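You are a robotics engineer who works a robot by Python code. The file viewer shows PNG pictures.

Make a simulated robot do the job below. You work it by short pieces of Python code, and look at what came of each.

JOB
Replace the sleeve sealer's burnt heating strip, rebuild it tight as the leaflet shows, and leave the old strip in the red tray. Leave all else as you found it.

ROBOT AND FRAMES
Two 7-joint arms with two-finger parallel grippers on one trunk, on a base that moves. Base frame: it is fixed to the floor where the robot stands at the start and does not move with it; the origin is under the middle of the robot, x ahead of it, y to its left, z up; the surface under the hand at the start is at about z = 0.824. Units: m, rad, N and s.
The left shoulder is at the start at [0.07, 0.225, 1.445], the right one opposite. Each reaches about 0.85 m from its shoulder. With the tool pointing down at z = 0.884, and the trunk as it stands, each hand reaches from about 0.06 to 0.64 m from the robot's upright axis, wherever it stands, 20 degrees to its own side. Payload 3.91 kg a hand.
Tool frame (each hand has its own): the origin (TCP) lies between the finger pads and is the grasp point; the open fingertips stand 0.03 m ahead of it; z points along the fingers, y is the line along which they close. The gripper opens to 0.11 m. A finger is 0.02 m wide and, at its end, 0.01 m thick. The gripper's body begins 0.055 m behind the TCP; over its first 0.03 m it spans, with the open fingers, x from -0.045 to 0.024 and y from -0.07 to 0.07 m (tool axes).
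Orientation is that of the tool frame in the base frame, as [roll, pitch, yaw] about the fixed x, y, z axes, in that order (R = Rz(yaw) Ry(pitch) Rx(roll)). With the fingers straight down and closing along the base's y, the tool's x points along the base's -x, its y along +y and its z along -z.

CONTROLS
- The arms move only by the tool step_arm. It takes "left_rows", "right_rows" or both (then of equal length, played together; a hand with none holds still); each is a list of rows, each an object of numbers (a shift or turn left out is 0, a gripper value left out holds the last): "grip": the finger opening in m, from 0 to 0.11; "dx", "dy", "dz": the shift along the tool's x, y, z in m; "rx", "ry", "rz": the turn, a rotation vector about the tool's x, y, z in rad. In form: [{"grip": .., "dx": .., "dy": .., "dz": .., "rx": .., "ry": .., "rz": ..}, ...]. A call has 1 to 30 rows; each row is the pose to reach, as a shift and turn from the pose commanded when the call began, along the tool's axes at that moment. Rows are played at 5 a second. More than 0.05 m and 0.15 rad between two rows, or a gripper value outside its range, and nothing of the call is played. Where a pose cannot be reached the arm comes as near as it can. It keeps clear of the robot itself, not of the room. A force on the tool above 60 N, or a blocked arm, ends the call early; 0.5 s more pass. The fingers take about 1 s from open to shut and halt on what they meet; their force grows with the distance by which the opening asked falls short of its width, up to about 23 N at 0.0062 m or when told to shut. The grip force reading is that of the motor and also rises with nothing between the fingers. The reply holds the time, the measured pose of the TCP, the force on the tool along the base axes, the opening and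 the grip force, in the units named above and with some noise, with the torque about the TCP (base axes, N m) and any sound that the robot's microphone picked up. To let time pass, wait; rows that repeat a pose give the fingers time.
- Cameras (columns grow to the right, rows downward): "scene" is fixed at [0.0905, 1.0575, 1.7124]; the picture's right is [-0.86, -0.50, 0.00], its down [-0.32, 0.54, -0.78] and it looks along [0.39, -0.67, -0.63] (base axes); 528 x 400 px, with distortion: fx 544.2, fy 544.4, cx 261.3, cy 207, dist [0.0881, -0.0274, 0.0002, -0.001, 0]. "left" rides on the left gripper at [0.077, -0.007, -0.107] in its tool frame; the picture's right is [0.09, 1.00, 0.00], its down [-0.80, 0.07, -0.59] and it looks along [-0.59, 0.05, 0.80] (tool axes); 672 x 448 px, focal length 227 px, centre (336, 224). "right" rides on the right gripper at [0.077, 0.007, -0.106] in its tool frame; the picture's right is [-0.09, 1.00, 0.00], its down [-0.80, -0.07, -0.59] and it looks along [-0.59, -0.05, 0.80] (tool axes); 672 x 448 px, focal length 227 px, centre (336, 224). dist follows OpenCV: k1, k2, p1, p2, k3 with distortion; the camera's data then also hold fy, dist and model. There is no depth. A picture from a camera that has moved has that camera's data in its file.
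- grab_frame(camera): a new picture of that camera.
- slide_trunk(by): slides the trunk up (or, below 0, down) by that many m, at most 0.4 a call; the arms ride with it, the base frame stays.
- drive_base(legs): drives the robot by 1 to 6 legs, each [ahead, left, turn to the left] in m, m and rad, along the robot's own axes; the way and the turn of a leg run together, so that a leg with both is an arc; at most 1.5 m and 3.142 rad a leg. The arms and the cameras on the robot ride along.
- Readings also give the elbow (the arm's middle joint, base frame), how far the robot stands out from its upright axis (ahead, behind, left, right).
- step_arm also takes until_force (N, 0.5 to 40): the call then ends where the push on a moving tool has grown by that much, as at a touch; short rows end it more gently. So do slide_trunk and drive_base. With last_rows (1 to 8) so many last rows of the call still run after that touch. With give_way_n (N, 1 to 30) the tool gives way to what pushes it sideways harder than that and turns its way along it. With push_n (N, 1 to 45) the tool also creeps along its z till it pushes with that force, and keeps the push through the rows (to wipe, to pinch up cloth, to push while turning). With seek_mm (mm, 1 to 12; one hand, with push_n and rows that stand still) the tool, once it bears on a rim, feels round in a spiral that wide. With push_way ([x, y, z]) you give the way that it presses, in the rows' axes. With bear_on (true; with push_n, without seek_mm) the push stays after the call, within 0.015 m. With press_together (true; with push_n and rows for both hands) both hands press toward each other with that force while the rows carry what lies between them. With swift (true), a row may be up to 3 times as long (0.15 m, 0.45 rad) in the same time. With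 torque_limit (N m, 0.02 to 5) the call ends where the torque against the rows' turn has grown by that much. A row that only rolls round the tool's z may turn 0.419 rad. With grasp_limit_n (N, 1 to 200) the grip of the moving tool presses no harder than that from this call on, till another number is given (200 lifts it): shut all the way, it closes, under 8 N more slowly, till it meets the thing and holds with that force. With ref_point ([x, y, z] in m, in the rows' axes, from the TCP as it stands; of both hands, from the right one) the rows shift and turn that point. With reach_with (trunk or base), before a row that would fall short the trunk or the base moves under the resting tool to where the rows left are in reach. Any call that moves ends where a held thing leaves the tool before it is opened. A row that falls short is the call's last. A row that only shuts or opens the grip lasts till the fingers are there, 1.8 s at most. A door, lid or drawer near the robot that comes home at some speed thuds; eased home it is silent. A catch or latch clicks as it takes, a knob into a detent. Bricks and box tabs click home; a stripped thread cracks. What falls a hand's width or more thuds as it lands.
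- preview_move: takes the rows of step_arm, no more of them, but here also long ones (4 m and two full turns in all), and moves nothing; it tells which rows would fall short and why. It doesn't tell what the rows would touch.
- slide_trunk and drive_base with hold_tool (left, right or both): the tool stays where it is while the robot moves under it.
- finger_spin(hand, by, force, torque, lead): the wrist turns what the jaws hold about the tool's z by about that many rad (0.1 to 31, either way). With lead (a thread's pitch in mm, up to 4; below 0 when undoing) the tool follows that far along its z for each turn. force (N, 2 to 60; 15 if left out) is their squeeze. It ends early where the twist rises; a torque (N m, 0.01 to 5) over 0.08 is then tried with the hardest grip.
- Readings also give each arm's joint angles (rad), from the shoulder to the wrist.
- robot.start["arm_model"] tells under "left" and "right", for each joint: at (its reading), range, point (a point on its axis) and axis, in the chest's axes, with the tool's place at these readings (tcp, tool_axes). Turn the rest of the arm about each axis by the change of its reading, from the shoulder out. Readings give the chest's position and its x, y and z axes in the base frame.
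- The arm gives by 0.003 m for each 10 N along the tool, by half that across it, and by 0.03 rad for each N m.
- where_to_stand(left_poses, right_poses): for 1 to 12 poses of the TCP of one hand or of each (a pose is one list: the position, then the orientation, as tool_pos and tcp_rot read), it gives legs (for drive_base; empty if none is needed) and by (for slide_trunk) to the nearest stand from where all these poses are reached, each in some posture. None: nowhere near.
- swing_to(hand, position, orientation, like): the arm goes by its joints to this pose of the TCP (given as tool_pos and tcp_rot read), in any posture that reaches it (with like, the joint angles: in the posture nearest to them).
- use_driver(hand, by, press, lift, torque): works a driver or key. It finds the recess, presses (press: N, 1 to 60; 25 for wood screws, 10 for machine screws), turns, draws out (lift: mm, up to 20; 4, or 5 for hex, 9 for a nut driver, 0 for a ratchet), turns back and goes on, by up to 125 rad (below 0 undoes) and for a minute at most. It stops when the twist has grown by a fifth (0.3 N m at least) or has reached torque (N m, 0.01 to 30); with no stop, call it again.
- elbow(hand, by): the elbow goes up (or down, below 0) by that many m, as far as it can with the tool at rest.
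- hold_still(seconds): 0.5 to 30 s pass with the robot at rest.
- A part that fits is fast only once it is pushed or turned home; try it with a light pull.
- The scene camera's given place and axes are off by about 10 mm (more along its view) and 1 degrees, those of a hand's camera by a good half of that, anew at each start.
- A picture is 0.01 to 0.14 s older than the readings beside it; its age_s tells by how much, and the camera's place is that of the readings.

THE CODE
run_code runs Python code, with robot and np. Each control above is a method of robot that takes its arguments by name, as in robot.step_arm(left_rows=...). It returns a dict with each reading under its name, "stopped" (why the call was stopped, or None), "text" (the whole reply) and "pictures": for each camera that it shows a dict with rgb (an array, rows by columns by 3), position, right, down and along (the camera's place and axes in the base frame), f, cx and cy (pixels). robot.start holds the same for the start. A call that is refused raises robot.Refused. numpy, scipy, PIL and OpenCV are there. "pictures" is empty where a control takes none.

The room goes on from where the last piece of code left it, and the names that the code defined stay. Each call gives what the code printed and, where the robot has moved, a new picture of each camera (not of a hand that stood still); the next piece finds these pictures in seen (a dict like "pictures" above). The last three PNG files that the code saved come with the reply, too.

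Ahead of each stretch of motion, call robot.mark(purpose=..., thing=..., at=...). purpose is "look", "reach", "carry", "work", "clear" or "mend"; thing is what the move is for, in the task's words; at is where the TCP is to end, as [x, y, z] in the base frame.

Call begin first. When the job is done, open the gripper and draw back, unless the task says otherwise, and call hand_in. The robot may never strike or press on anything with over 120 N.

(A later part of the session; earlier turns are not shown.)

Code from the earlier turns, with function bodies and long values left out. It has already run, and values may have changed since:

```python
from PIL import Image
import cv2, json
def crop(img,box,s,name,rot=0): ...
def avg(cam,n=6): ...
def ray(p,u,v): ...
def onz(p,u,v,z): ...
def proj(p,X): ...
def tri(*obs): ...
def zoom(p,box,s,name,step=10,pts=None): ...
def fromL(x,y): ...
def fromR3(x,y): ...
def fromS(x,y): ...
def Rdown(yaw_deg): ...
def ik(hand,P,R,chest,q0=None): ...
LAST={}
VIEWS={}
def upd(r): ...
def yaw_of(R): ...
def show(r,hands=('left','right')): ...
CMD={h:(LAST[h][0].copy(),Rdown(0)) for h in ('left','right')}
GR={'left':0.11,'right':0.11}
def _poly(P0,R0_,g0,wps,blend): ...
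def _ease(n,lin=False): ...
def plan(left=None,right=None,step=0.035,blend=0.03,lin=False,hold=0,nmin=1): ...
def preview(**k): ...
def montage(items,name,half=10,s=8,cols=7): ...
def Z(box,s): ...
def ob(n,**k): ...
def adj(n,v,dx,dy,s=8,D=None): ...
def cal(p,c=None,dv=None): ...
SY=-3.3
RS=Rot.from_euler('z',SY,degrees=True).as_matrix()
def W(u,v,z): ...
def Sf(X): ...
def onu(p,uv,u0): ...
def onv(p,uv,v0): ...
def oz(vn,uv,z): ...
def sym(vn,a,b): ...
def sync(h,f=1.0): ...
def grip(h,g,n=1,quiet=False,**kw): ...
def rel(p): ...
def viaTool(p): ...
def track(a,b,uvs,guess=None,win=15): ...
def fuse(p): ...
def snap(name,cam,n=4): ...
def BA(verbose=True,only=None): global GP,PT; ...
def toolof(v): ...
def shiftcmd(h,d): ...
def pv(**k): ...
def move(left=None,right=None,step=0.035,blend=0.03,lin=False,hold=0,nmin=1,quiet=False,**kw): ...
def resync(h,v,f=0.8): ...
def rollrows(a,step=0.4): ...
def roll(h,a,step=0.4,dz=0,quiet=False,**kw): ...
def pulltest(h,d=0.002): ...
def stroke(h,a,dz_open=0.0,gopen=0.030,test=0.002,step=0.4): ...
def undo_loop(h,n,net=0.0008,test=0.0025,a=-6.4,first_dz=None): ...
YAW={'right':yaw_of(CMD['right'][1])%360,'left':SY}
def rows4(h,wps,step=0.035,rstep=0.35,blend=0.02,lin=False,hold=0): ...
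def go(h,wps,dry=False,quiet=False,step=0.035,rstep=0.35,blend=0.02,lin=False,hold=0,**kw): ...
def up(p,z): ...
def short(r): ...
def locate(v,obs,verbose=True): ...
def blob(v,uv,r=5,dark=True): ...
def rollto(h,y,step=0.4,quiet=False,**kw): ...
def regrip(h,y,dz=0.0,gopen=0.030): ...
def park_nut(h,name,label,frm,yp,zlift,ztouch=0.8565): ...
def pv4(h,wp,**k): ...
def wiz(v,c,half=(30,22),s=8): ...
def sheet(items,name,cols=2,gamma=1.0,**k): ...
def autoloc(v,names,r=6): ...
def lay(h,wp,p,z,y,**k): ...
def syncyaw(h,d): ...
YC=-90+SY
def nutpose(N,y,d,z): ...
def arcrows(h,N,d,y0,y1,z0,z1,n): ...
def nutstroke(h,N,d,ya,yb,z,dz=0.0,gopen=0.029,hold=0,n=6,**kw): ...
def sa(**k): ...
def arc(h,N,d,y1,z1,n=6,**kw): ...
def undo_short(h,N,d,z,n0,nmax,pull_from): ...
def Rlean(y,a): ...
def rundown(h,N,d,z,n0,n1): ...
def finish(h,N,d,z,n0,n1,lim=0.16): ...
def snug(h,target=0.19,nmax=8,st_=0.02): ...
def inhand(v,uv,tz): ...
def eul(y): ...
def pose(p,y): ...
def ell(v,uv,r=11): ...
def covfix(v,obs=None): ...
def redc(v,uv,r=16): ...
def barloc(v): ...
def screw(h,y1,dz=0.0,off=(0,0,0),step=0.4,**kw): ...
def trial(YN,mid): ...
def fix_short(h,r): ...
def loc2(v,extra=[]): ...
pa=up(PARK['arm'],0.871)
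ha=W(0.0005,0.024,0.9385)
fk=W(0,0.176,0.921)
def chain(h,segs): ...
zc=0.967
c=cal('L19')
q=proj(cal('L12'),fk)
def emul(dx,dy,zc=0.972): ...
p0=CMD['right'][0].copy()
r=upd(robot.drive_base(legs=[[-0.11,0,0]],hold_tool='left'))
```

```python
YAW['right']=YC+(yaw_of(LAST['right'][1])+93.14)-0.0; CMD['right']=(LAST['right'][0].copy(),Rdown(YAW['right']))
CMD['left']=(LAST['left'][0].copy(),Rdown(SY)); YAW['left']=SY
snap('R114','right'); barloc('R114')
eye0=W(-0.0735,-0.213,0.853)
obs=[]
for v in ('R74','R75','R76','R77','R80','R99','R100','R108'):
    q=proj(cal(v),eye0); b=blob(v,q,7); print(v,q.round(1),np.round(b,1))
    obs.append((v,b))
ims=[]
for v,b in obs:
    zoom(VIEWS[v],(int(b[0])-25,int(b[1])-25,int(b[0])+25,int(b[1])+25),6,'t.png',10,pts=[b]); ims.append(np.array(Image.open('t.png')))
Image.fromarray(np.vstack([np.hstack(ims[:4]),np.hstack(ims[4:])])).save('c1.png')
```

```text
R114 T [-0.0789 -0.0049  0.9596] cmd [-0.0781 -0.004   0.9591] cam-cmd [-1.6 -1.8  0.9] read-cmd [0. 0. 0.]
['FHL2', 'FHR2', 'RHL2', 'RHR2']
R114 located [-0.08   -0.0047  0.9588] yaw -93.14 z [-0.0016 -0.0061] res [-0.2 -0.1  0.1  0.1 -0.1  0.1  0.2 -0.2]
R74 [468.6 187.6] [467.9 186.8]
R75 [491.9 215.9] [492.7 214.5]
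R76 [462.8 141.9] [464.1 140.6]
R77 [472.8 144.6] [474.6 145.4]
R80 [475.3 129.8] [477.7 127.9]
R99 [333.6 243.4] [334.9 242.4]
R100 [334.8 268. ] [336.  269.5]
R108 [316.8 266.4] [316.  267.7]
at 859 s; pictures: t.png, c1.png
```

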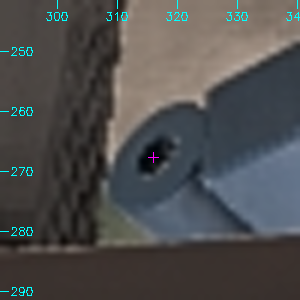

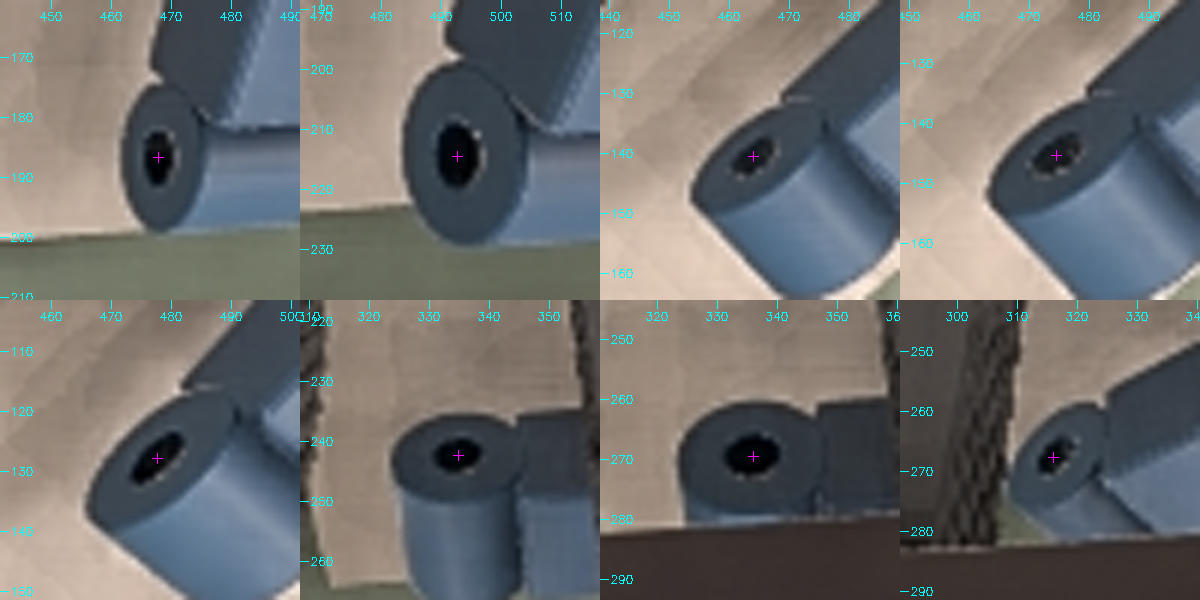

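```python
E,res=tri(*[(cal(v),*b) for v,b in obs]); print('eye face centre',Sf(E),res)
def onu(v,uv,u):
    c=cal(v); X0=Sf(c['position']); X1=Sf(onz(c,*uv,0.8)); t=(u-X0[0])/(X1[0]-X0[0]); return X0+t*(X1-X0)
def onv(v,uv,vv):
    c=cal(v); X0=Sf(c['position']); X1=Sf(onz(c,*uv,0.8)); t=(vv-X0[1])/(X1[1]-X0[1]); return X0+t*(X1-X0)
ue=Sf(E)[0]
print('R100 eye left,right,hole l,r',[onu('R100',p,ue).round(4) for p in ((323.7,270.3),(347.7,269),(331.2,270),(340.6,269.3))])
print('R75 eye top,bot,hole',[onu('R75',p,ue).round(4) for p in ((493,198.7),(494.5,229),(492.7,209),(492.9,220))])
ims=[]
for v in ('R47','R68','R70','R13','L13','L14'):
    q=proj(cal(v),fk); x0=int(np.clip(q[0]-45,0,672-90)); y0=int(np.clip(q[1]-50,0,448-90))
    zoom(VIEWS[v],(x0,y0,x0+90,y0+90),5,'t.png',10,pts=[proj(cal(v),W(u,0.176,0.921)) for u in (-0.018,-0.012,0.012,0.018)]); ims.append(np.array(Image.open('t.png')))
Image.fromarray(np.vstack([np.hstack(ims[:3]),np.hstack(ims[3:])])).save('c1.png')
import os; os.remove('t.png')
```

```text
eye face centre [-0.0727 -0.2141  0.8546] [0.9, 0.9, 0.2, 1.5, 0.7, 1.2, 0.6, 1.3]
R100 eye left,right,hole l,r [array([-0.0727, -0.2045,  0.8553]), array([-0.0727, -0.2228,  0.8557]), array([-0.0727, -0.2103,  0.8555]), array([-0.0727, -0.2175,  0.8555])]
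R75 eye top,bot,hole [array([-0.0727, -0.2237,  0.8496]), array([-0.0727, -0.208 ,  0.8603]), array([-0.0727, -0.218 ,  0.8526]), array([-0.0727, -0.2121,  0.8562])]
at 859 s; pictures: c1.png
```

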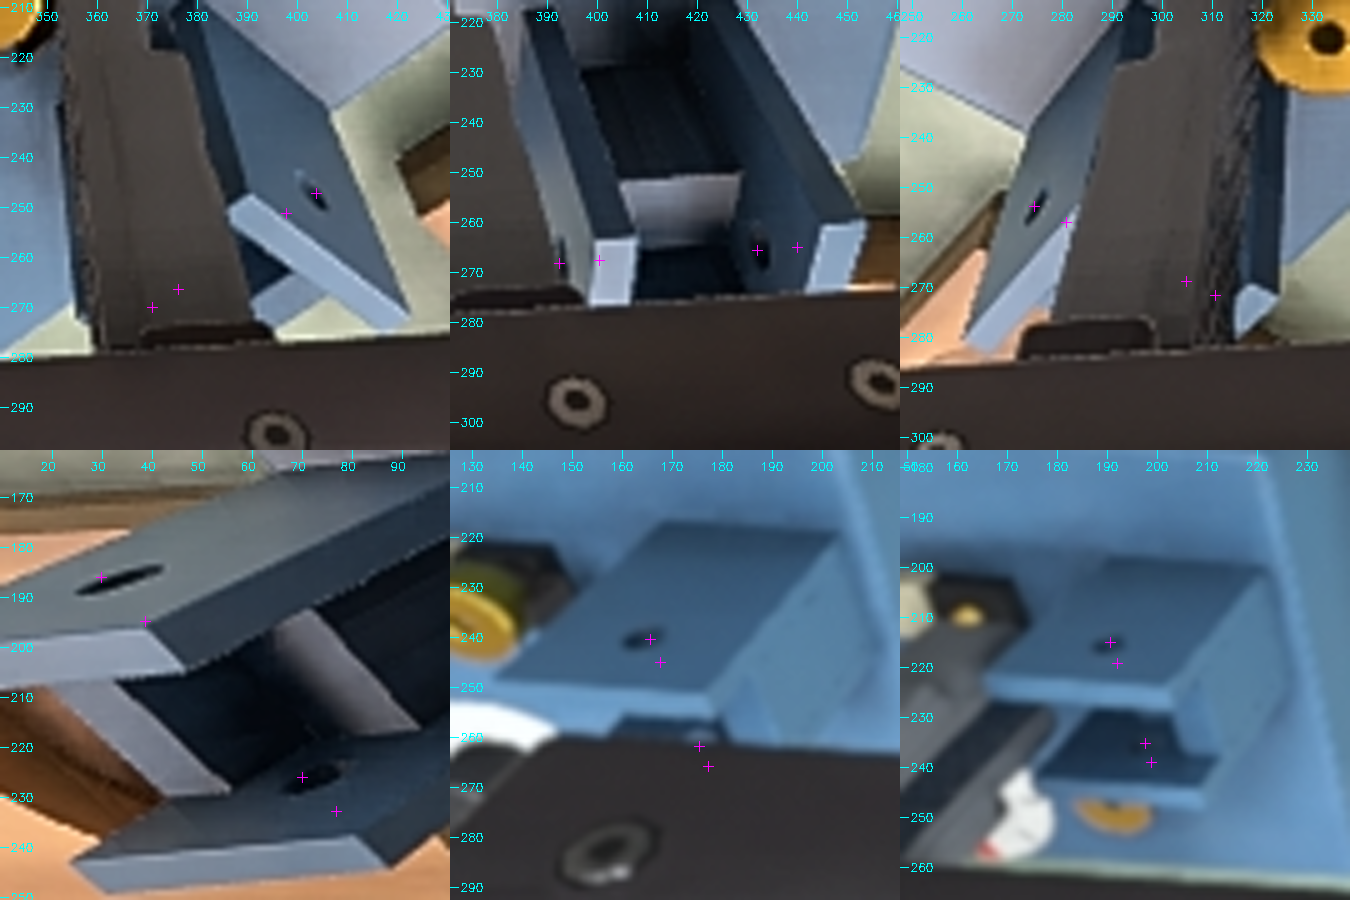

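```python
print('front outer hole',[onu(v,p,-0.018).round(4) for v,p in (('L19',(210.3,194.2)),('L13',(164.3,240.4)),('L14',(190.3,215.4)),('R47',(402.6,246.8)))])
X,res=tri((cal('L19'),210.3,194.2),(cal('L13'),164.3,240.4),(cal('L14'),190.3,215.4),(cal('R47'),402.6,246.8)); print(Sf(X),res)
X,res=tri((cal('R70'),275,253.7),(cal('R13'),33.1,186.5)); print('rear outer',Sf(X),res,onu('R70',(275,253.7),0.018),onu('R13',(33.1,186.5),0.018))
print('front inner',onu('R13',(71.7,225.9),-0.012),onu('R68',(432.5,265.3),-0.012))
print('wall top inner corner',onu('R13',(55.1,228.5),-0.012),'outer',onu('R13',(43,230),-0.012),'seat near corner',onu('R13',(93.5,216.5),-0.012),'R68 seat',onu('R68',(428.5,250.3),-0.012),onu('R68',(426,263.5),-0.012))
print('cheek top corners R13',[oz('R13',p,0.935).round(4) for p in ((24,242.5),(30.5,249),(87,243.5),(80.5,238))])
print('R68 cheek tops',[oz('R68',p,0.935).round(4) for p in ((400,263.3),(407.7,263),(444.5,260.3),(453.3,259.7))])
zoom(VIEWS['R13'],(0,160,120,260),9,'c1.png',10)
```

```text
front outer hole [array([-0.018 ,  0.175 ,  0.9215]), array([-0.018 ,  0.1749,  0.9212]), array([-0.018 ,  0.1762,  0.922 ]), array([-0.018 ,  0.1742,  0.9218])]
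[-0.0176  0.175   0.921 ] [0.2, 0.4, 0.6, 0.1]
rear outer [0.0168 0.1779 0.9186] [0.2, 0.2] [0.018  0.1747 0.9219] [0.018  0.1722 0.9225]
front inner [-0.012   0.1746  0.9212] [-0.012   0.1751  0.9216]
wall top inner corner [-0.012   0.1851  0.9226] outer [-0.012   0.1932  0.9231] seat near corner [-0.012   0.1681  0.9111] R68 seat [-0.012   0.1701  0.9103] [-0.012   0.1847  0.9106]
cheek top corners R13 [array([-0.0126,  0.1935,  0.935 ]), array([-0.0181,  0.1944,  0.935 ]), array([-0.0176,  0.1553,  0.935 ]), array([-0.013 ,  0.1559,  0.935 ])]
R68 cheek tops [array([0.0169, 0.1561, 0.935 ]), array([0.0118, 0.1564, 0.935 ]), array([-0.0123,  0.1562,  0.935 ]), array([-0.018 ,  0.1561,  0.935 ])]
at 859 s; pictures: c1.png
```

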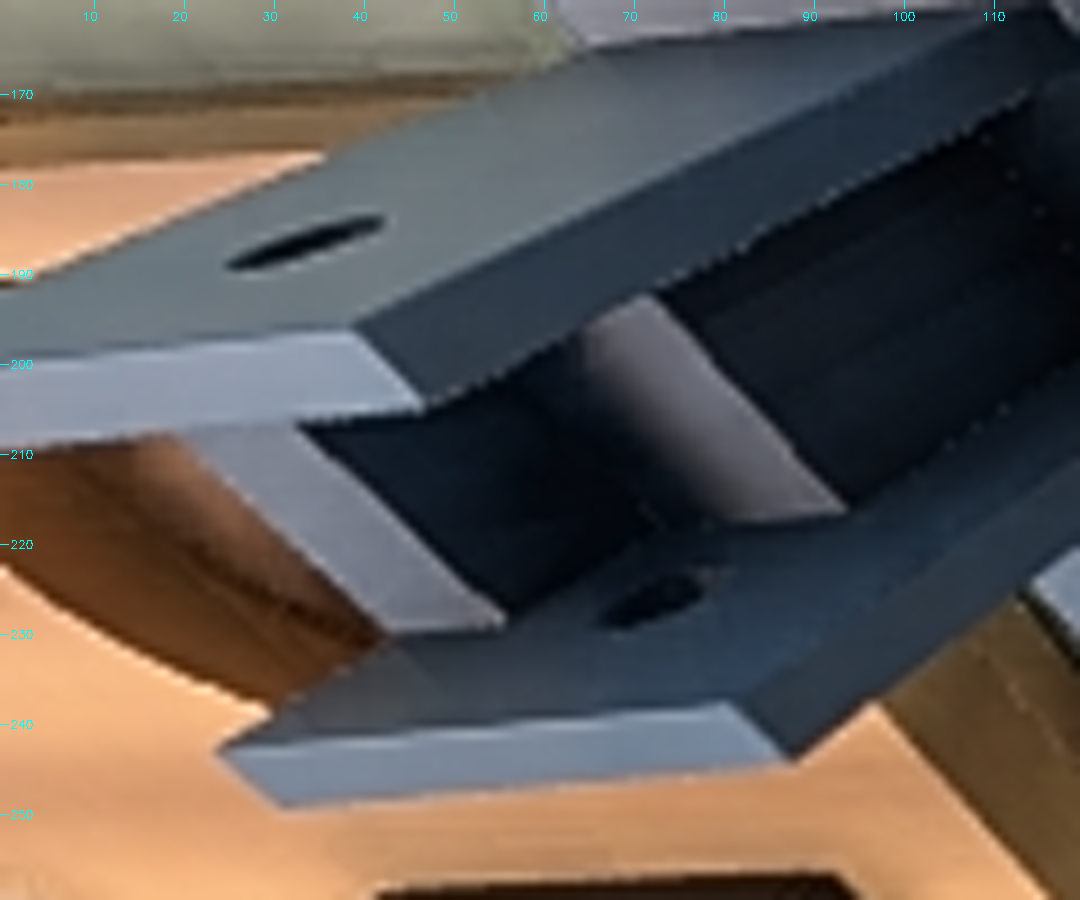

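```python
CMD['right']=(toolof('R114')[0].copy(),CMD['right'][1]); GR['right']=0.034
pa=W(-0.0839,-0.3650,0.8715)
A=[(W(-0.08,-0.2,0.957),YC,0.04),(W(-0.0839,-0.35,0.935),YC),(up(pa,0.915),YC),(up(pa,0.902),YC)]
print(pv4('right',A))
r=go('right',A)
if r is not None:
    fix_short('right',r); snap('R115','right')
    Image.fromarray(np.vstack([VIEWS['R115']['rgb'][:300],VIEWS['R6']['rgb'][:300]])).save('c1.png')
```

```text
15 every row is in reach
t 862.5 stopped: None
  right [ 0.4258 -0.2431  0.9068] yaw -93.02 zaxis [ 0.    -0.004] F [0.4, -0.6, 0.2] T [0.0, -0.02, 0.04] w 0.0392 gf 0.0 q [-0.06 -0.13  0.51  1.61  0.81 -1.45  0.3 ]
  >> ["right joints allow a turn about the tool's z of: [0.873, -6.109]"]
   S [-0.0838 -0.3639  0.9068] cmd [-0.0839 -0.365   0.902 ] meanF None
R115 T [-0.0842 -0.3641  0.9068] cmd [-0.0839 -0.365   0.902 ] cam-cmd [-0.7  0.8  4.7] read-cmd [0.2 1.1 4.8]
at 862 s; pictures: scene, right, c1.png
```

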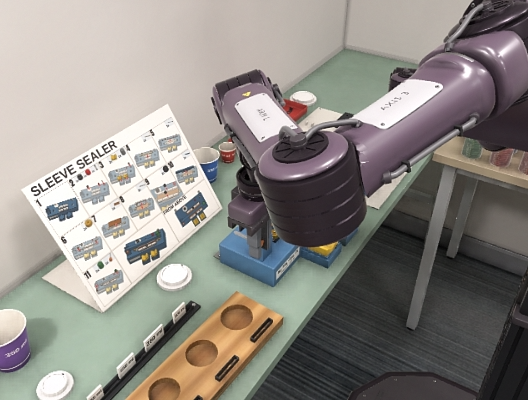

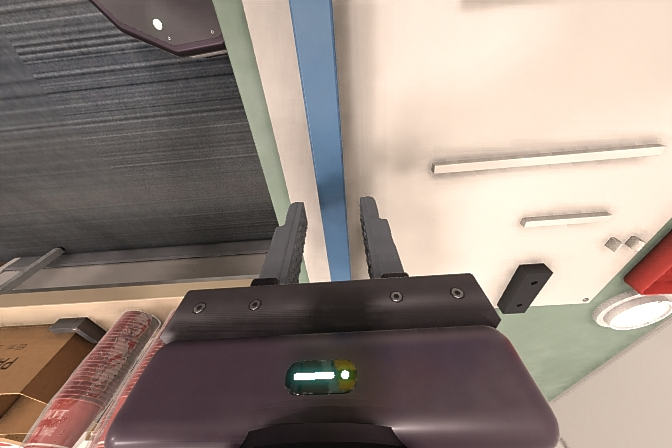

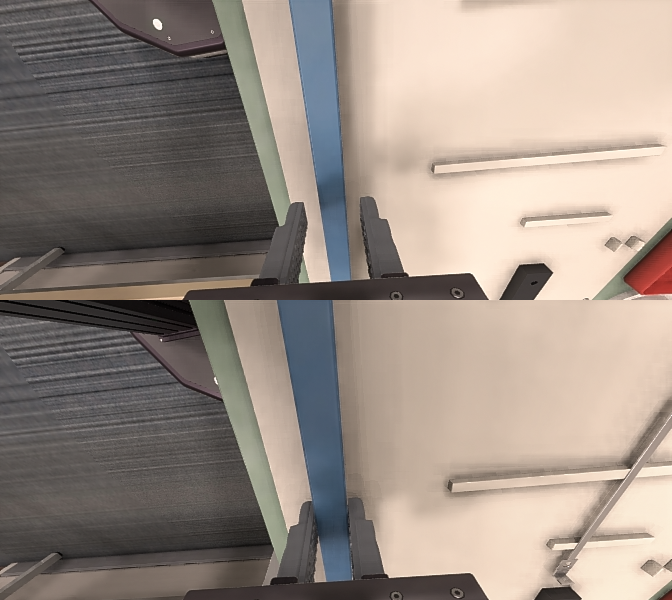

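```python
def armedges(v,rows=(5,30,60,90,120,150,180),x0=255,x1=375):
    img=VIEWS[v]['rgb'].astype(float); out=[]
    for y in rows:
        p=img[y-2:y+3].mean(0); b=(p[:,2]-p[:,0])/(p.sum(1)+1); s=b[x0:x1]; th=(s.max()+np.median(np.r_[s[:6],s[-6:]]))/2
        idx=np.where(s>th)[0]; a,c=idx[0],idx[-1]
        l=a-1+(th-s[a-1])/(s[a]-s[a-1]); r_=c+(s[c]-th)/(s[c]-s[c+1]); out.append((y,x0+l,x0+r_))
    return np.array(out)
e=armedges('R115'); print(e.round(1))
for z in (0.8625,0.864):
    Lp=np.array([oz('R115',(l,y),z) for y,l,r_ in e]); Rp=np.array([oz('R115',(r_,y),z) for y,l,r_ in e])
    C=(Lp+Rp)/2; k=np.polyfit(C[:,1],C[:,0],1); print(z,'width',(Rp[:,0]-Lp[:,0]).round(4),'u at -0.365',np.polyval(k,-0.365).round(4),'u at eye',np.polyval(k,-0.214).round(4),'ang',np.degrees(-k[0]).round(2))
print(yaw_of(toolof('R115')[1]),YAW['right'])
e6=armedges('R6'); print(e6.round(1))
```

```text
[[  5.  289.2 331.8]
 [ 30.  293.  333.6]
 [ 60.  297.5 335.7]
 [ 90.  302.2 337.6]
 [120.  306.8 339.7]
 [150.  311.3 341.7]
 [180.  315.9 343.5]]
0.8625 width [0.0215 0.0215 0.0215 0.0213 0.0212 0.0212 0.021 ] u at -0.365 -0.0848 u at eye -0.0843 ang -0.18
0.864 width [0.0213 0.0213 0.0213 0.0211 0.021  0.021  0.0208] u at -0.365 -0.0847 u at eye -0.0842 ang -0.18
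-93.05358144595087 -93.3
[[  5.  277.4 332. ]
 [ 30.  281.8 333.7]
 [ 60.  287.2 336. ]
 [ 90.  292.6 338.1]
 [120.  297.9 340.4]
 [150.  303.5 342.3]
 [180.  308.7 344.5]]
at 862 s; pictures: none, as the robot has not moved
```

```python
resync('right','R115',0.9); syncyaw('right',0.35)
pa=W(-0.0847,-0.3650,0.8715)
r=go('right',[(up(pa,0.887),YC),(pa,YC)],step=0.011,blend=0.005,until_force=5)
if r is not None and not r['stopped'] and not short(r):
    snap('R116','right'); print(armedges('R116').round(1))
    r=grip('right',0.0)
    snap('R117','right'); print(armedges('R117').round(1))
    resync('right','R117',0.7); p0=CMD['right'][0].copy(); zc=0.970; ha=W(0.0,0.021,0.9385)
    for nm,B in {'a':[(up(p0,0.90),YC),(W(-0.05,-0.365,0.94),YC),(W(-0.02,-0.30,zc),YC),(W(0,-0.05,zc),YC),(up(ha,zc),YC)],
                 'b':[(up(p0,0.895),YC),(W(-0.03,-0.375,0.93),YC),(W(0.0,-0.32,zc-0.005),YC),(W(0,-0.05,zc),YC),(up(ha,zc),YC)]}.items():
        for st in (0.03,0.04): print(nm,st,pv4('right',B,step=st))
```

```text
t 864.4 stopped: None
  right [ 0.4267 -0.2453  0.8717] yaw -93.48 zaxis [ 0.    -0.006] F [0.4, 0.1, -0.5] T [-0.03, -0.02, -0.03] w 0.0392 gf 0.0 q [ 0.01 -0.19  0.62  1.49  0.72 -1.32  0.3 ]
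  >> ["right joints allow a turn about the tool's z of: [0.0, -6.109]"]
   S [-0.0828 -0.3661  0.8717] cmd [-0.0847 -0.365   0.8715] meanF None
R116 T [-0.0839 -0.3663  0.8716] cmd [-0.0847 -0.365   0.8715] cam-cmd [-0.3 -1.6 -0. ] read-cmd [ 1.9 -1.2  0.2]
[[  5.  273.9 328.8]
 [ 30.  278.6 330.8]
 [ 60.  284.3 333.3]
 [ 90.  289.8 335.7]
 [120.  295.5 338.2]
 [150.  301.3 340.5]
 [180.  307.  342.8]]
t 865.1 stopped: None
  right [ 0.4262 -0.2454  0.8719] yaw -93.60 zaxis [ 0.    -0.006] F [-0.4, -1.1, -0.7] T [0.03, 0.02, 0.05] w 0.0218 gf 22.9 q [ 0.01 -0.19  0.62  1.5   0.72 -1.32  0.3 ]
  >> ["right joints allow a turn about the tool's z of: [0.0, -6.109]"]
R117 T [-0.0843 -0.3665  0.8718] cmd [-0.0847 -0.365   0.8715] cam-cmd [-0.8 -1.8  0.2] read-cmd [ 1.4 -1.3  0.4]
[[  5.  276.6 331.6]
 [ 30.  281.2 333.5]
 [ 60.  286.5 335.8]
 [ 90.  291.9 338. ]
 [120.  297.4 340.3]
 [150.  303.  342.4]
 [180.  308.5 344.5]]
a 0.03 20 every row is in reach
a 0.04 16 every row is in reach
b 0.03 20 every row is in reach
b 0.04 16 every row is in reach
at 865 s; pictures: scene, right
```

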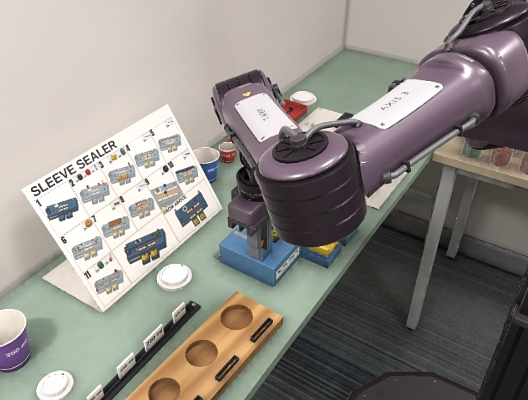

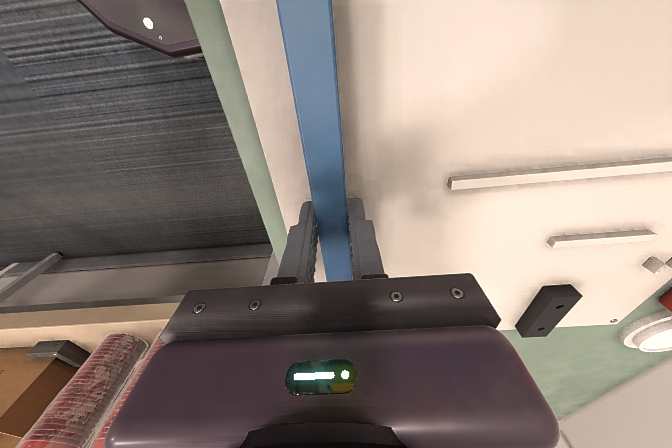

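```python
robot.mark(purpose='carry',thing='sealer arm',at=list(map(float,W(0.0,0.0224,0.9385))))
zc=0.973
B=[(up(p0,0.90),YC),(W(-0.045,-0.367,0.94),YC),(W(-0.015,-0.30,zc),YC),(W(0,-0.05,zc),YC),(W(0,0.021,zc),YC)]
r=go('right',B,step=0.028,blend=0.025,hold=0)
if r is not None:
    fix_short('right',r); snap('R118','right'); snap('L20','left'); print(armedges('R118',x0=262,x1=362).round(1))
    c=cal('L20'); q=proj(c,fk); zoom(VIEWS['L20'],(int(q[0])-70,int(q[1])-30,int(q[0])+30,int(q[1])+50),9,'c1.png',10)
```

```text
t 869.8 stopped: None
  right [0.5345 0.1371 0.9697] yaw -93.48 zaxis [ 0.    -0.006] F [0.6, -0.3, -2.9] T [0.05, 0.0, 0.0] w 0.0218 gf 22.9 q [ 0.24 -0.1  -0.71  1.36  1.1  -1.66  1.25]
  >> ["right joints allow a turn about the tool's z of: [0.175, -4.887]"]
   S [0.0028 0.0219 0.9697] cmd [-0.     0.021  0.973] meanF None
R118 T [0.0029 0.0212 0.9694] cmd [-0.     0.021  0.973] cam-cmd [ 3.  -0.6 -3.8] read-cmd [ 2.9  0.8 -3.3]
L20 T [-0.1031  0.3328  1.0907] cmd [-0.102   0.3321  1.0892] cam-cmd [-0.1  0.6  2.3] read-cmd [-2.   0.9  0.6]
Traceback (most recent call last):
  File "code172", line 6, in <module>
    fix_short('right',r); snap('R118','right'); snap('L20','left'); print(armedges('R118',x0=262,x1=362).round(1))
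                                                                          ~~~~~~~~^^^^^^^^^^^^^^^^^^^^^^
  File "code170", line 6, in armedges
    l=a-1+(th-s[a-1])/(s[a]-s[a-1]); r_=c+(s[c]-th)/(s[c]-s[c+1]); out.append((y,x0+l,x0+r_))
                                                          ~^^^^^
IndexError: index 100 is out of bounds for axis 0 with size 100
at 870 s; pictures: scene, right
```

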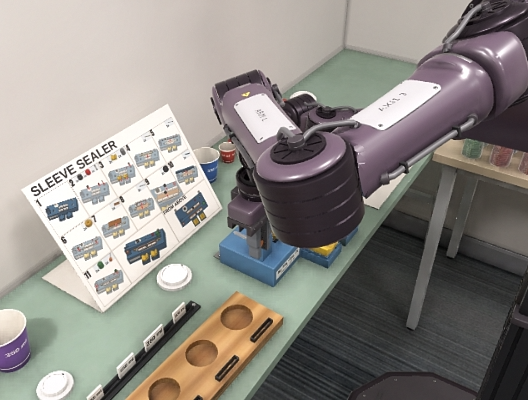

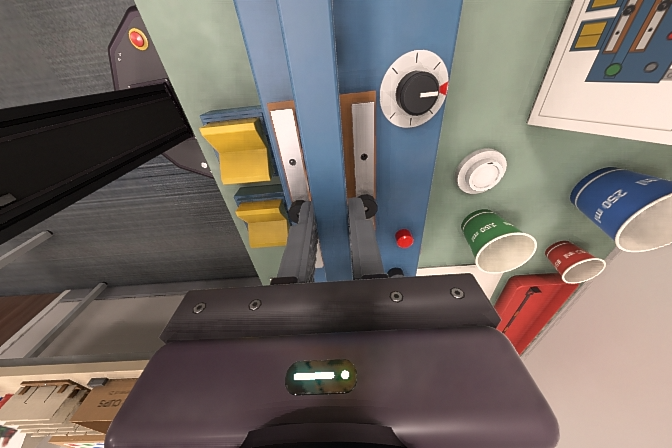

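```python
def loc3(v):
    o=[]
    for n in ('FHL2','RHL2'):
        q=proj(cal(v),PT[n]); o.append((n,blob(v,q,6)))
    q=proj(cal(v),up(PT['red'],0.888)); o.append((up(PT['red'],0.888),redc(v,q)+[0.25,0.85]))
    print([np.round(x[1],1).tolist() for x in o]); return locate(v,o)
P,R=loc3('R118')
e=armedges('R117'); tz=0.8718-0.8632
Cc=np.array([(inhand('R117',(l,y),tz)+inhand('R117',(r_,y),tz))/2 for y,l,r_ in e]); k=np.polyfit(Cc[:,0],Cc[:,1],1); print('line in hand',k,np.polyval(k,0.1526))
EY=np.array([0.1526,np.polyval(k,0.1526),0.8718-0.855]); MID=np.array([0,k[1],EY[2]])
print('eye',Sf(P+R@EY),'mid',Sf(P+R@MID))
c=cal('L20'); q=proj(c,fk); Ew=P+R@EY
pts=[proj(c,Ew+R@np.array([0,s,0])) for s in (-0.011,0.011)]+[proj(c,W(-0.018,0.175,0.9215))]
print(pts)
zoom(VIEWS['L20'],(int(q[0])-70,int(q[1])-30,int(q[0])+30,int(q[1])+50),9,'c1.png',10,pts=pts)
zoom(VIEWS['R118'],(240,0,400,200),5,'c2.png',10,pts=[(l,y) for y,l,r_ in e]+[(r_,y) for y,l,r_ in e])
```

```text
[[292.2, 161.9], [363.6, 156.5], [404.0, 239.1]]
R118 located [0.0023 0.0212 0.9694] yaw -93.49 z [-0.0007 -0.0063] res [-0.2 -0.1  0.2  0.2 -0.  -0.2]
line in hand [-0.0012  0.0001] -4.183958730027165e-05
eye [0.0028 0.1737 0.9517] mid [0.0025 0.0211 0.9526]
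[array([203.6808, 211.1705]), array([207.8195, 225.039 ]), array([213.4144, 193.3079])]
at 870 s; pictures: c1.png, c2.png
```

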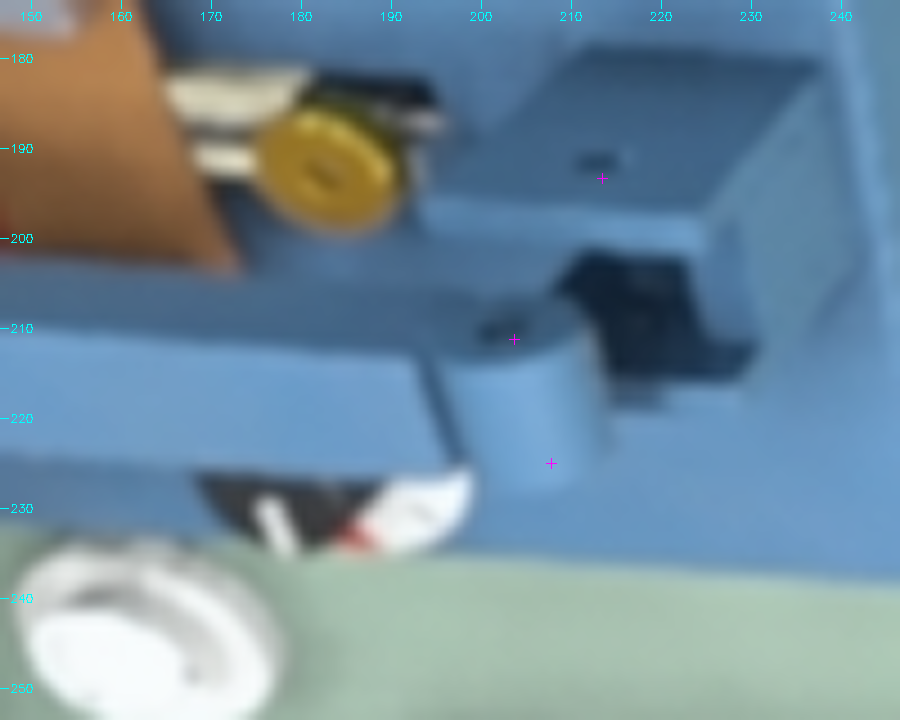

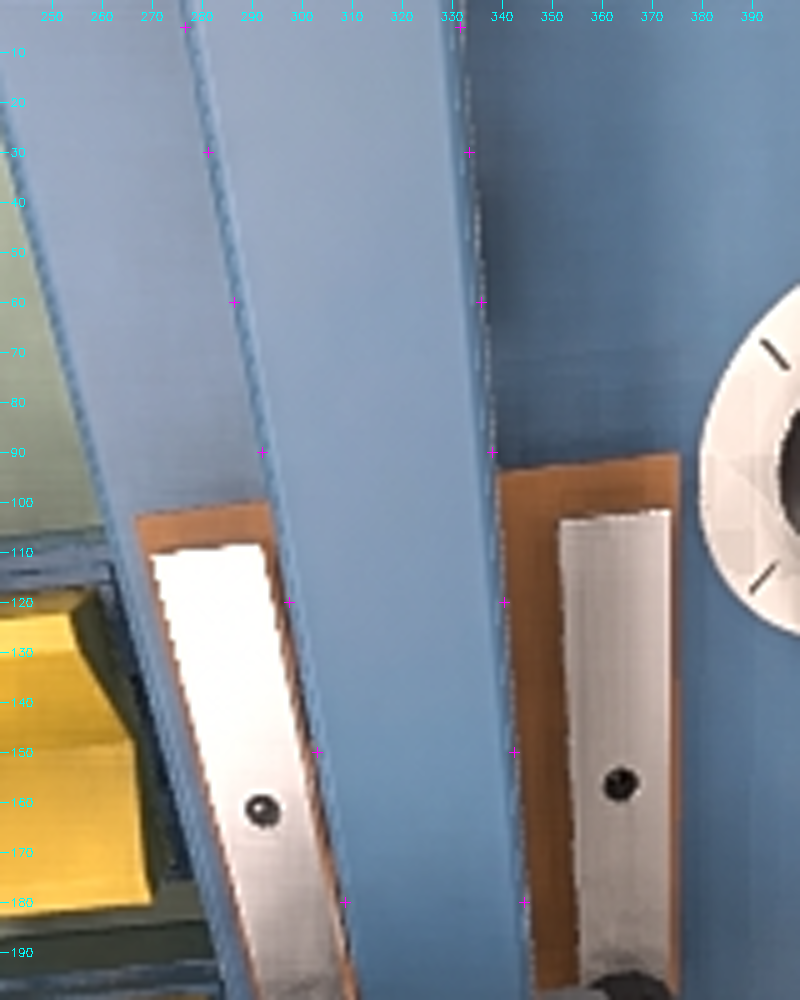

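```python
CMD['right']=(P.copy(),CMD['right'][1])
c_=P+RS@np.array([-0.0029,0.0002,0])
r=go('right',[(up(c_,0.9635),YC)],step=0.003,lin=True,until_force=3)
def eyecheck(vr,vl):
    snap(vr,'right'); snap(vl,'left'); P,R=loc3(vr); Ew=P+R@EY; print('eye',Sf(Ew),'mid',Sf(P+R@MID))
    c=cal(vl); q=proj(c,fk); pts=[proj(c,Ew+R@np.array([0,s,0])) for s in (-0.011,0.011)]+[proj(c,W(-0.018,0.175,0.9215))]; print(pts)
    zoom(VIEWS[vl],(int(q[0])-45,int(q[1])-30,int(q[0])+30,int(q[1])+35),13,'c1.png',5,pts=pts); return P,R
P,R=eyecheck('R119','L21')
```

```text
t 870.7 stopped: None
  right [0.5312 0.1363 0.9645] yaw -93.60 zaxis [ 0.    -0.004] F [-0.2, 0.3, -2.8] T [0.06, 0.02, 0.0] w 0.0218 gf 22.7 q [ 0.23 -0.11 -0.7   1.36  1.09 -1.64  1.24]
  >> ["right joints allow a turn about the tool's z of: [0.0, -6.283]"]
   S [-0.0004  0.0209  0.9645] cmd [-0.0006  0.0214  0.9635] meanF None
R119 T [-0.0006  0.021   0.9643] cmd [-0.0006  0.0214  0.9635] cam-cmd [-0.3 -0.4  0.7] read-cmd [ 0.1 -0.5  1. ]
L21 T [-0.1033  0.3328  1.0907] cmd [-0.102   0.3321  1.0892] cam-cmd [-0.3  0.6  2.4] read-cmd [-2.2  1.   0.6]
[[294.3, 163.5], [367.8, 158.3], [407.7, 241.8]]
R119 located [-0.0005  0.0208  0.9641] yaw -93.56 z [-0.     -0.0048] res [-0.   0.2  0.  -0.   0.  -0.2]
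eye [0.0002 0.1733 0.9465] mid [-0.0003  0.0207  0.9473]
[array([204.6281, 207.0888]), array([208.648 , 221.0024]), array([213.2577, 193.105 ])]
at 871 s; pictures: scene, right, c1.png
```

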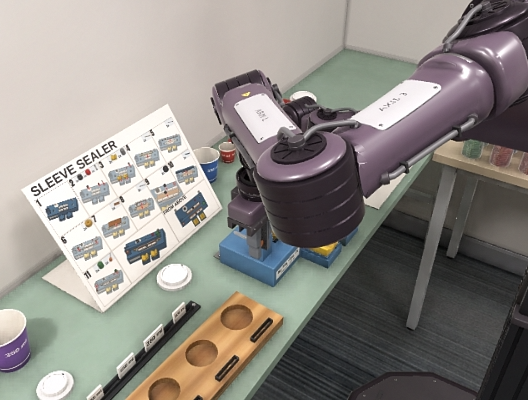

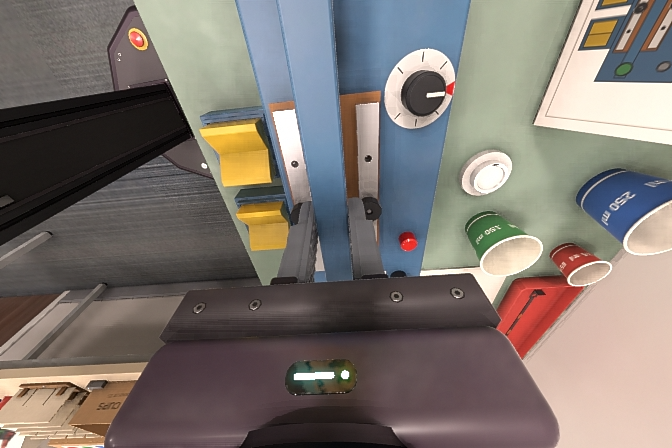

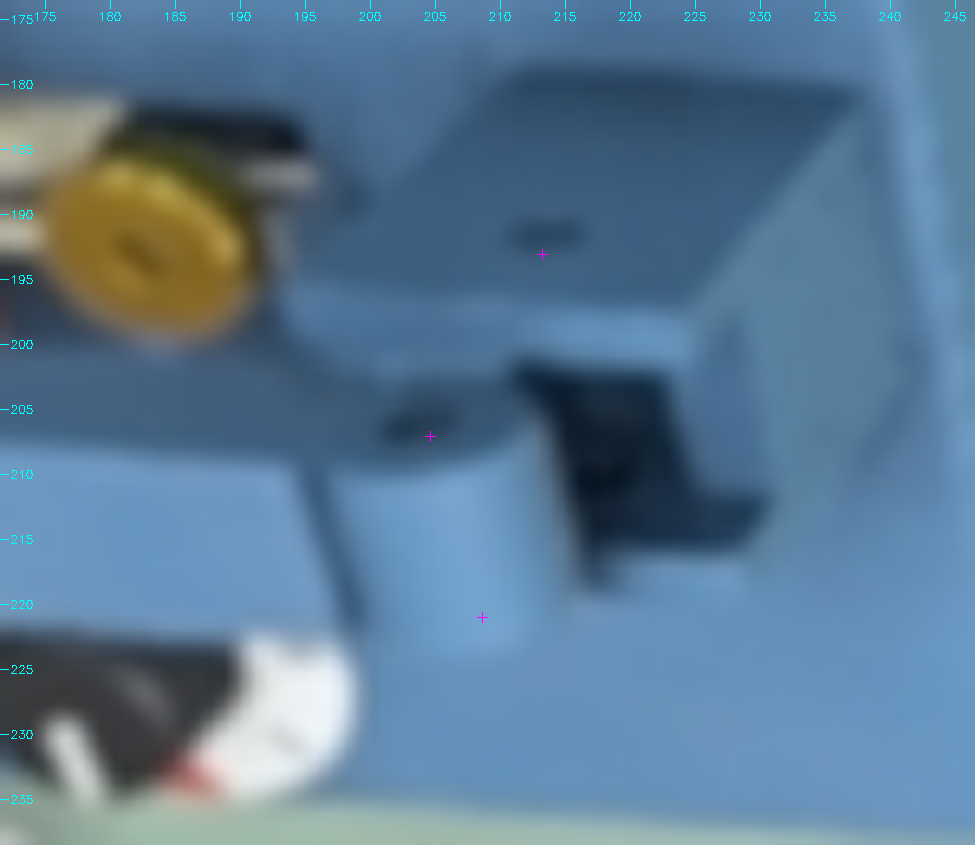

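```python
syncyaw('right',-0.13)
c_=CMD['right'][0]+RS@np.array([-0.0002,0.0004,0])
r=go('right',[(up(c_,0.950),YC)],step=0.002,lin=True,until_force=2.5)
P,R=eyecheck('R120','L22')
```

```text
t 872.6 stopped: None
  right [0.5305 0.137  0.9519] yaw -93.48 zaxis [ 0.    -0.006] F [-0.3, -0.4, -1.9] T [0.05, -0.01, 0.0] w 0.0218 gf 23.0 q [ 0.19 -0.13 -0.65  1.34  1.   -1.58  1.3 ]
  >> ["right joints allow a turn about the tool's z of: [0.0, -6.283]"]
   S [-0.0012  0.0216  0.9519] cmd [-0.0008  0.0218  0.95  ] meanF None
R120 T [-0.0014  0.0209  0.9518] cmd [-0.0008  0.0218  0.95  ] cam-cmd [-0.9 -1.5  1.6] read-cmd [-0.4 -0.2  1.9]
L22 T [-0.1029  0.3325  1.0904] cmd [-0.102   0.3321  1.0892] cam-cmd [ 0.3 -0.2  2. ] read-cmd [-2.   1.1  0.5]
[[292.9, 170.2], [370.2, 164.9], [411.2, 249.9]]
R120 located [-0.001   0.0214  0.9515] yaw -93.50 z [-0.0002 -0.0062] res [-0.2  0.2  0.3 -0.  -0.1 -0.3]
eye [-0.0005  0.1739  0.9338] mid [-0.0008  0.0213  0.9347]
[array([209.8764, 201.6312]), array([213.5748, 215.3398]), array([213.6836, 193.0005])]
at 873 s; pictures: scene, right, c1.png
```

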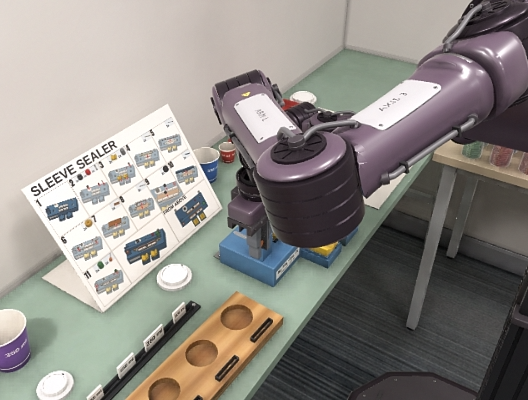

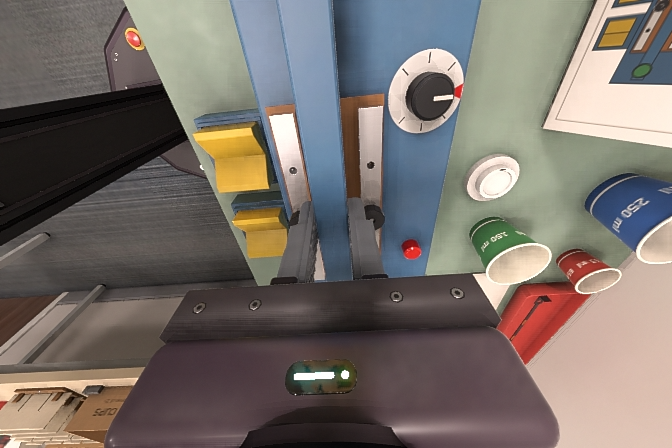

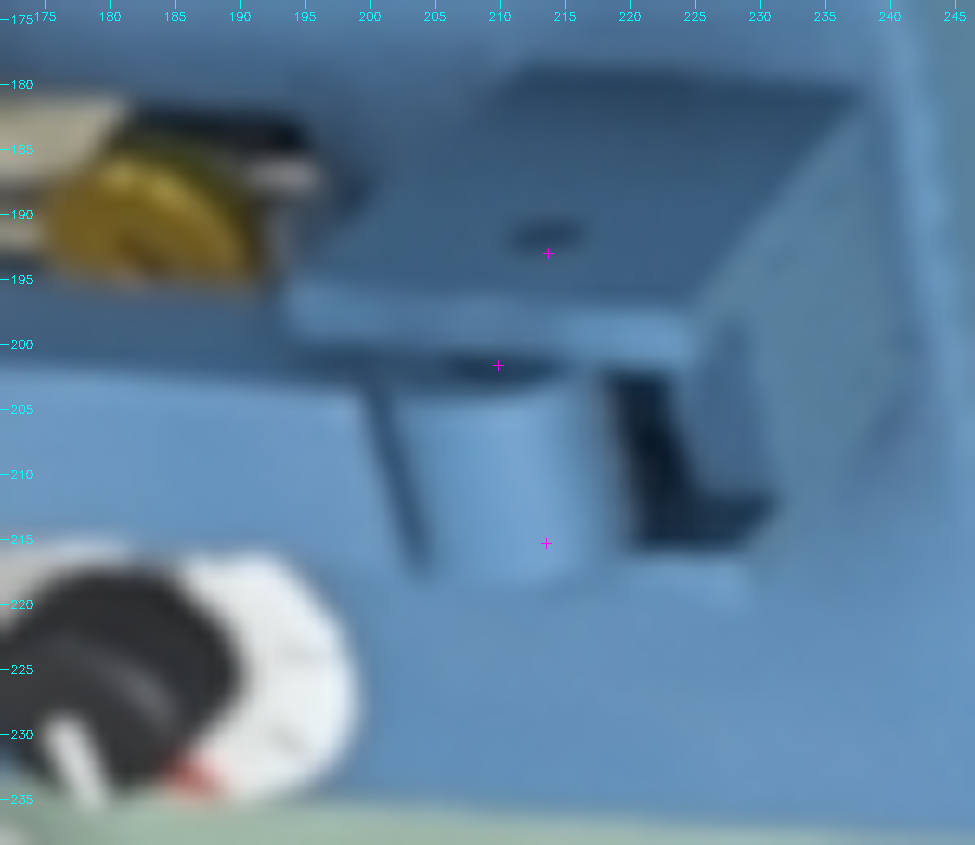

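```python
c_=CMD['right'][0]+RS@np.array([0.0005,0.0002,0])
r=go('right',[(up(c_,0.932),YC)],step=0.002,lin=True,until_force=3.5)
P,R=eyecheck('R121','L23')
r=upd(robot.hold_still(seconds=0.6)); print(r.get('right_mean force'),r['right_torque'])
zoom(VIEWS['R121'],(240,0,420,280),3,'c2.png',20); zoom(VIEWS['R3'],(240,0,420,280),3,'c3.png',20)
```

```text
t 875.0 stopped: stopped in row 9 (right hand): the force on the tool changed by as much as was asked; the commanded pose now lies on the row's line, as far along as the tool got
  right [0.5314 0.137  0.9392] yaw -93.60 zaxis [-0.002 -0.006] F [0.4, -0.5, -3.1] T [0.06, -0.03, 0.01] w 0.0218 gf 23.4 q [ 0.16 -0.12 -0.6   1.36  0.77 -1.55  1.48]
  >> ["right joints allow a turn about the tool's z of: [0.0, -6.283]", "stopped in row 9 (right hand): the force on the tool changed by as much as was asked; the commanded pose now lies on the row's line, as far along as the tool got"]
   S [-0.0003  0.0216  0.9392] cmd [-0.0005  0.0219  0.9392] meanF None
R121 T [-0.0009  0.021   0.9392] cmd [-0.0005  0.0219  0.9392] cam-cmd [-1.1 -1.5 -0. ] read-cmd [ 0.2 -0.3  0. ]
L23 T [-0.1029  0.3323  1.0904] cmd [-0.102   0.3321  1.0892] cam-cmd [ 0.3 -0.4  1.9] read-cmd [-2.1  0.9  0.5]
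[[290.6, 177.1], [372.9, 171.3], [414.8, 258.0]]
R121 located [-0.0012  0.0212  0.9391] yaw -93.57 z [-0.0015 -0.0067] res [-0.1  0.   0.1  0.1  0.  -0.2]
eye [-0.0005  0.1737  0.9212] mid [-0.0011  0.0211  0.9223]
[array([214.0534, 197.0562]), array([217.4607, 210.5057]), array([213.8121, 193.0621])]
[0.11, -0.06, -2.6] [0.09, -0.01, -0.01]
at 876 s; pictures: scene, right, c1.png, c2.png, c3.png
```

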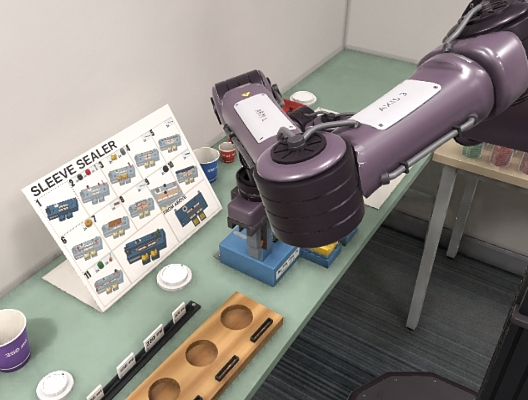

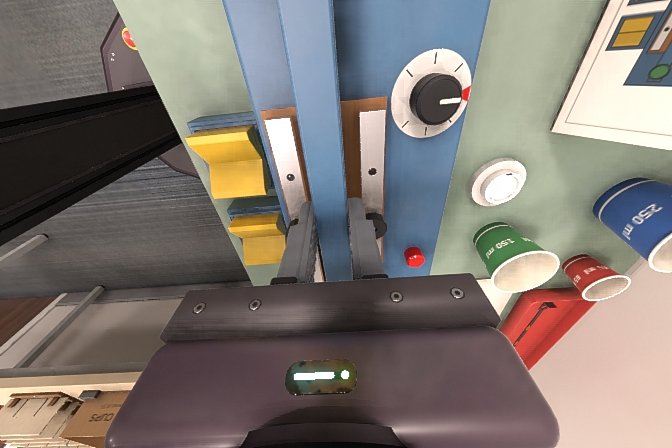

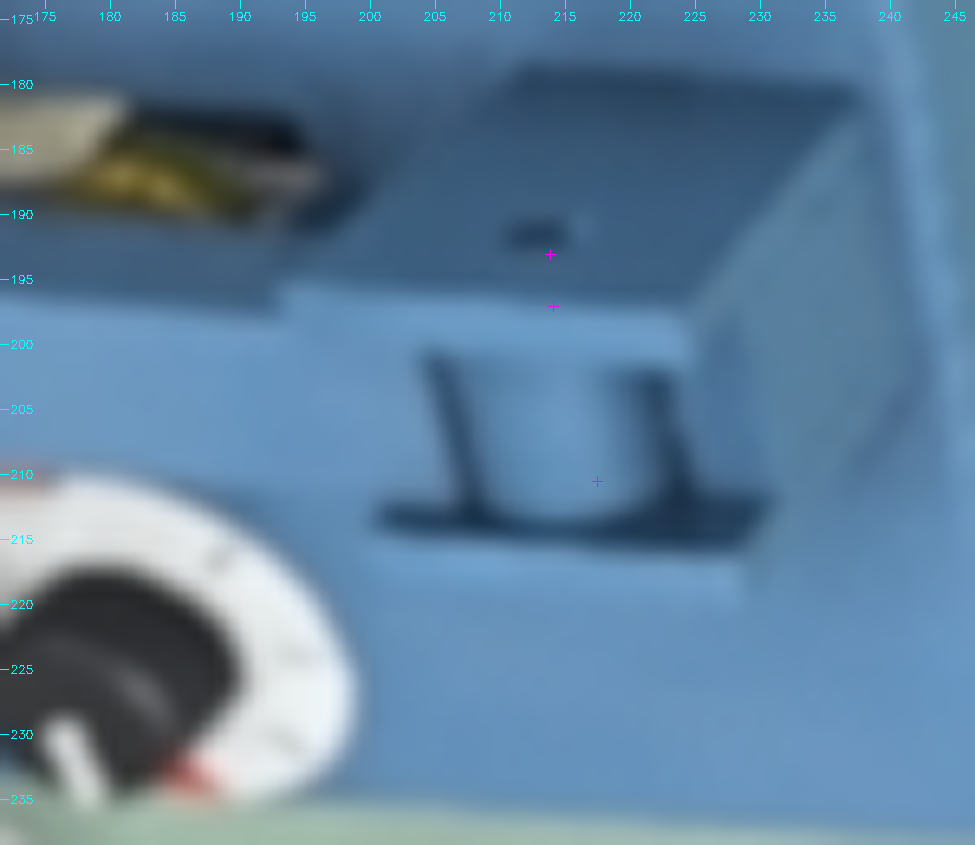

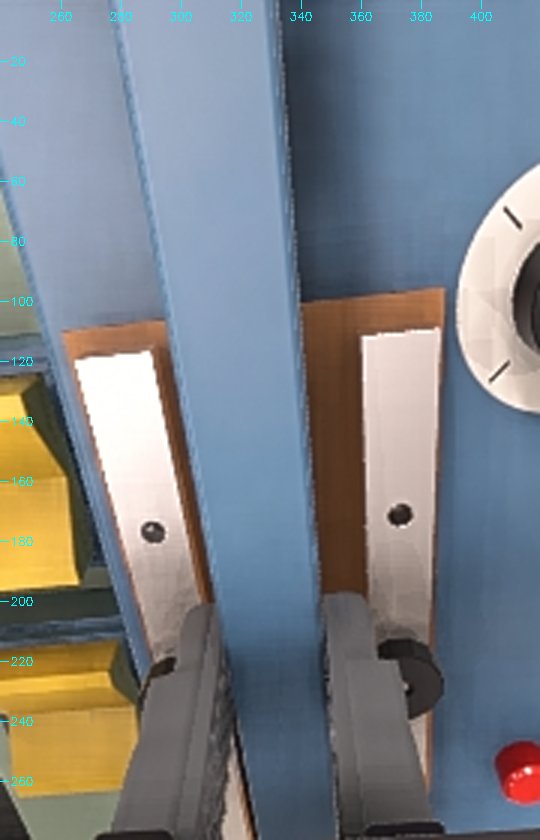

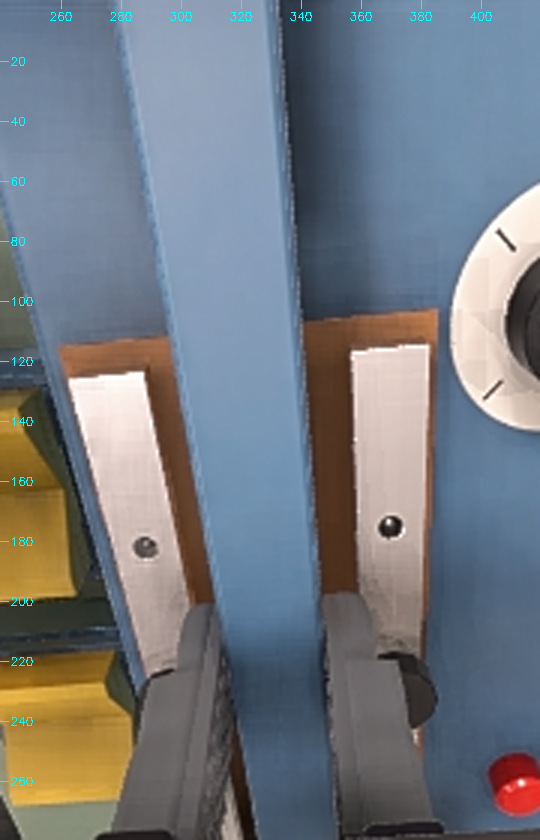

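```python
c_=CMD['right'][0]+RS@np.array([0.0006,0.0045,-0.0004])
r=go('right',[(c_,YC)],step=0.0007,lin=True,until_force=3)
P,R=eyecheck('R122','L24')
```

```text
t 877.4 stopped: stopped in row 6 (right hand): the force on the tool changed by as much as was asked; the commanded pose now lies on the row's line, as far along as the tool got
  right [0.5337 0.1399 0.9421] yaw -93.43 zaxis [ 0.    -0.006] F [-1.1, -1.2, -1.8] T [0.03, 0.0, 0.07] w 0.0218 gf 23.1 q [ 0.17 -0.13 -0.61  1.35  0.77 -1.55  1.48]
  >> ["right joints allow a turn about the tool's z of: [0.0, -6.283]", "stopped in row 6 (right hand): the force on the tool changed by as much as was asked; the commanded pose now lies on the row's line, as far along as the tool got"]
   S [0.0019 0.0247 0.9421] cmd [-0.0001  0.0246  0.939 ] meanF None
R122 T [0.0012 0.0241 0.9414] cmd [-0.0001  0.0246  0.939 ] cam-cmd [ 0.6 -1.1  1.7] read-cmd [ 2.  -0.1  3.1]
L24 T [-0.103   0.3323  1.0905] cmd [-0.102   0.3321  1.0892] cam-cmd [ 0.1 -0.3  2.1] read-cmd [-2.2  0.9  0.6]
[[289.9, 179.2], [370.8, 174.0], [412.4, 258.8]]
R122 located [0.0002 0.0239 0.9411] yaw -93.41 z [-0.0017 -0.0058] res [-0.1  0.1  0.  -0.  -0.1 -0.2]
eye [0.0005 0.1764 0.9234] mid [0.0004 0.0238 0.9243]
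[array([215.0923, 198.5503]), array([218.4911, 211.99  ]), array([213.4243, 192.9845])]
at 877 s; pictures: scene, c1.png
```

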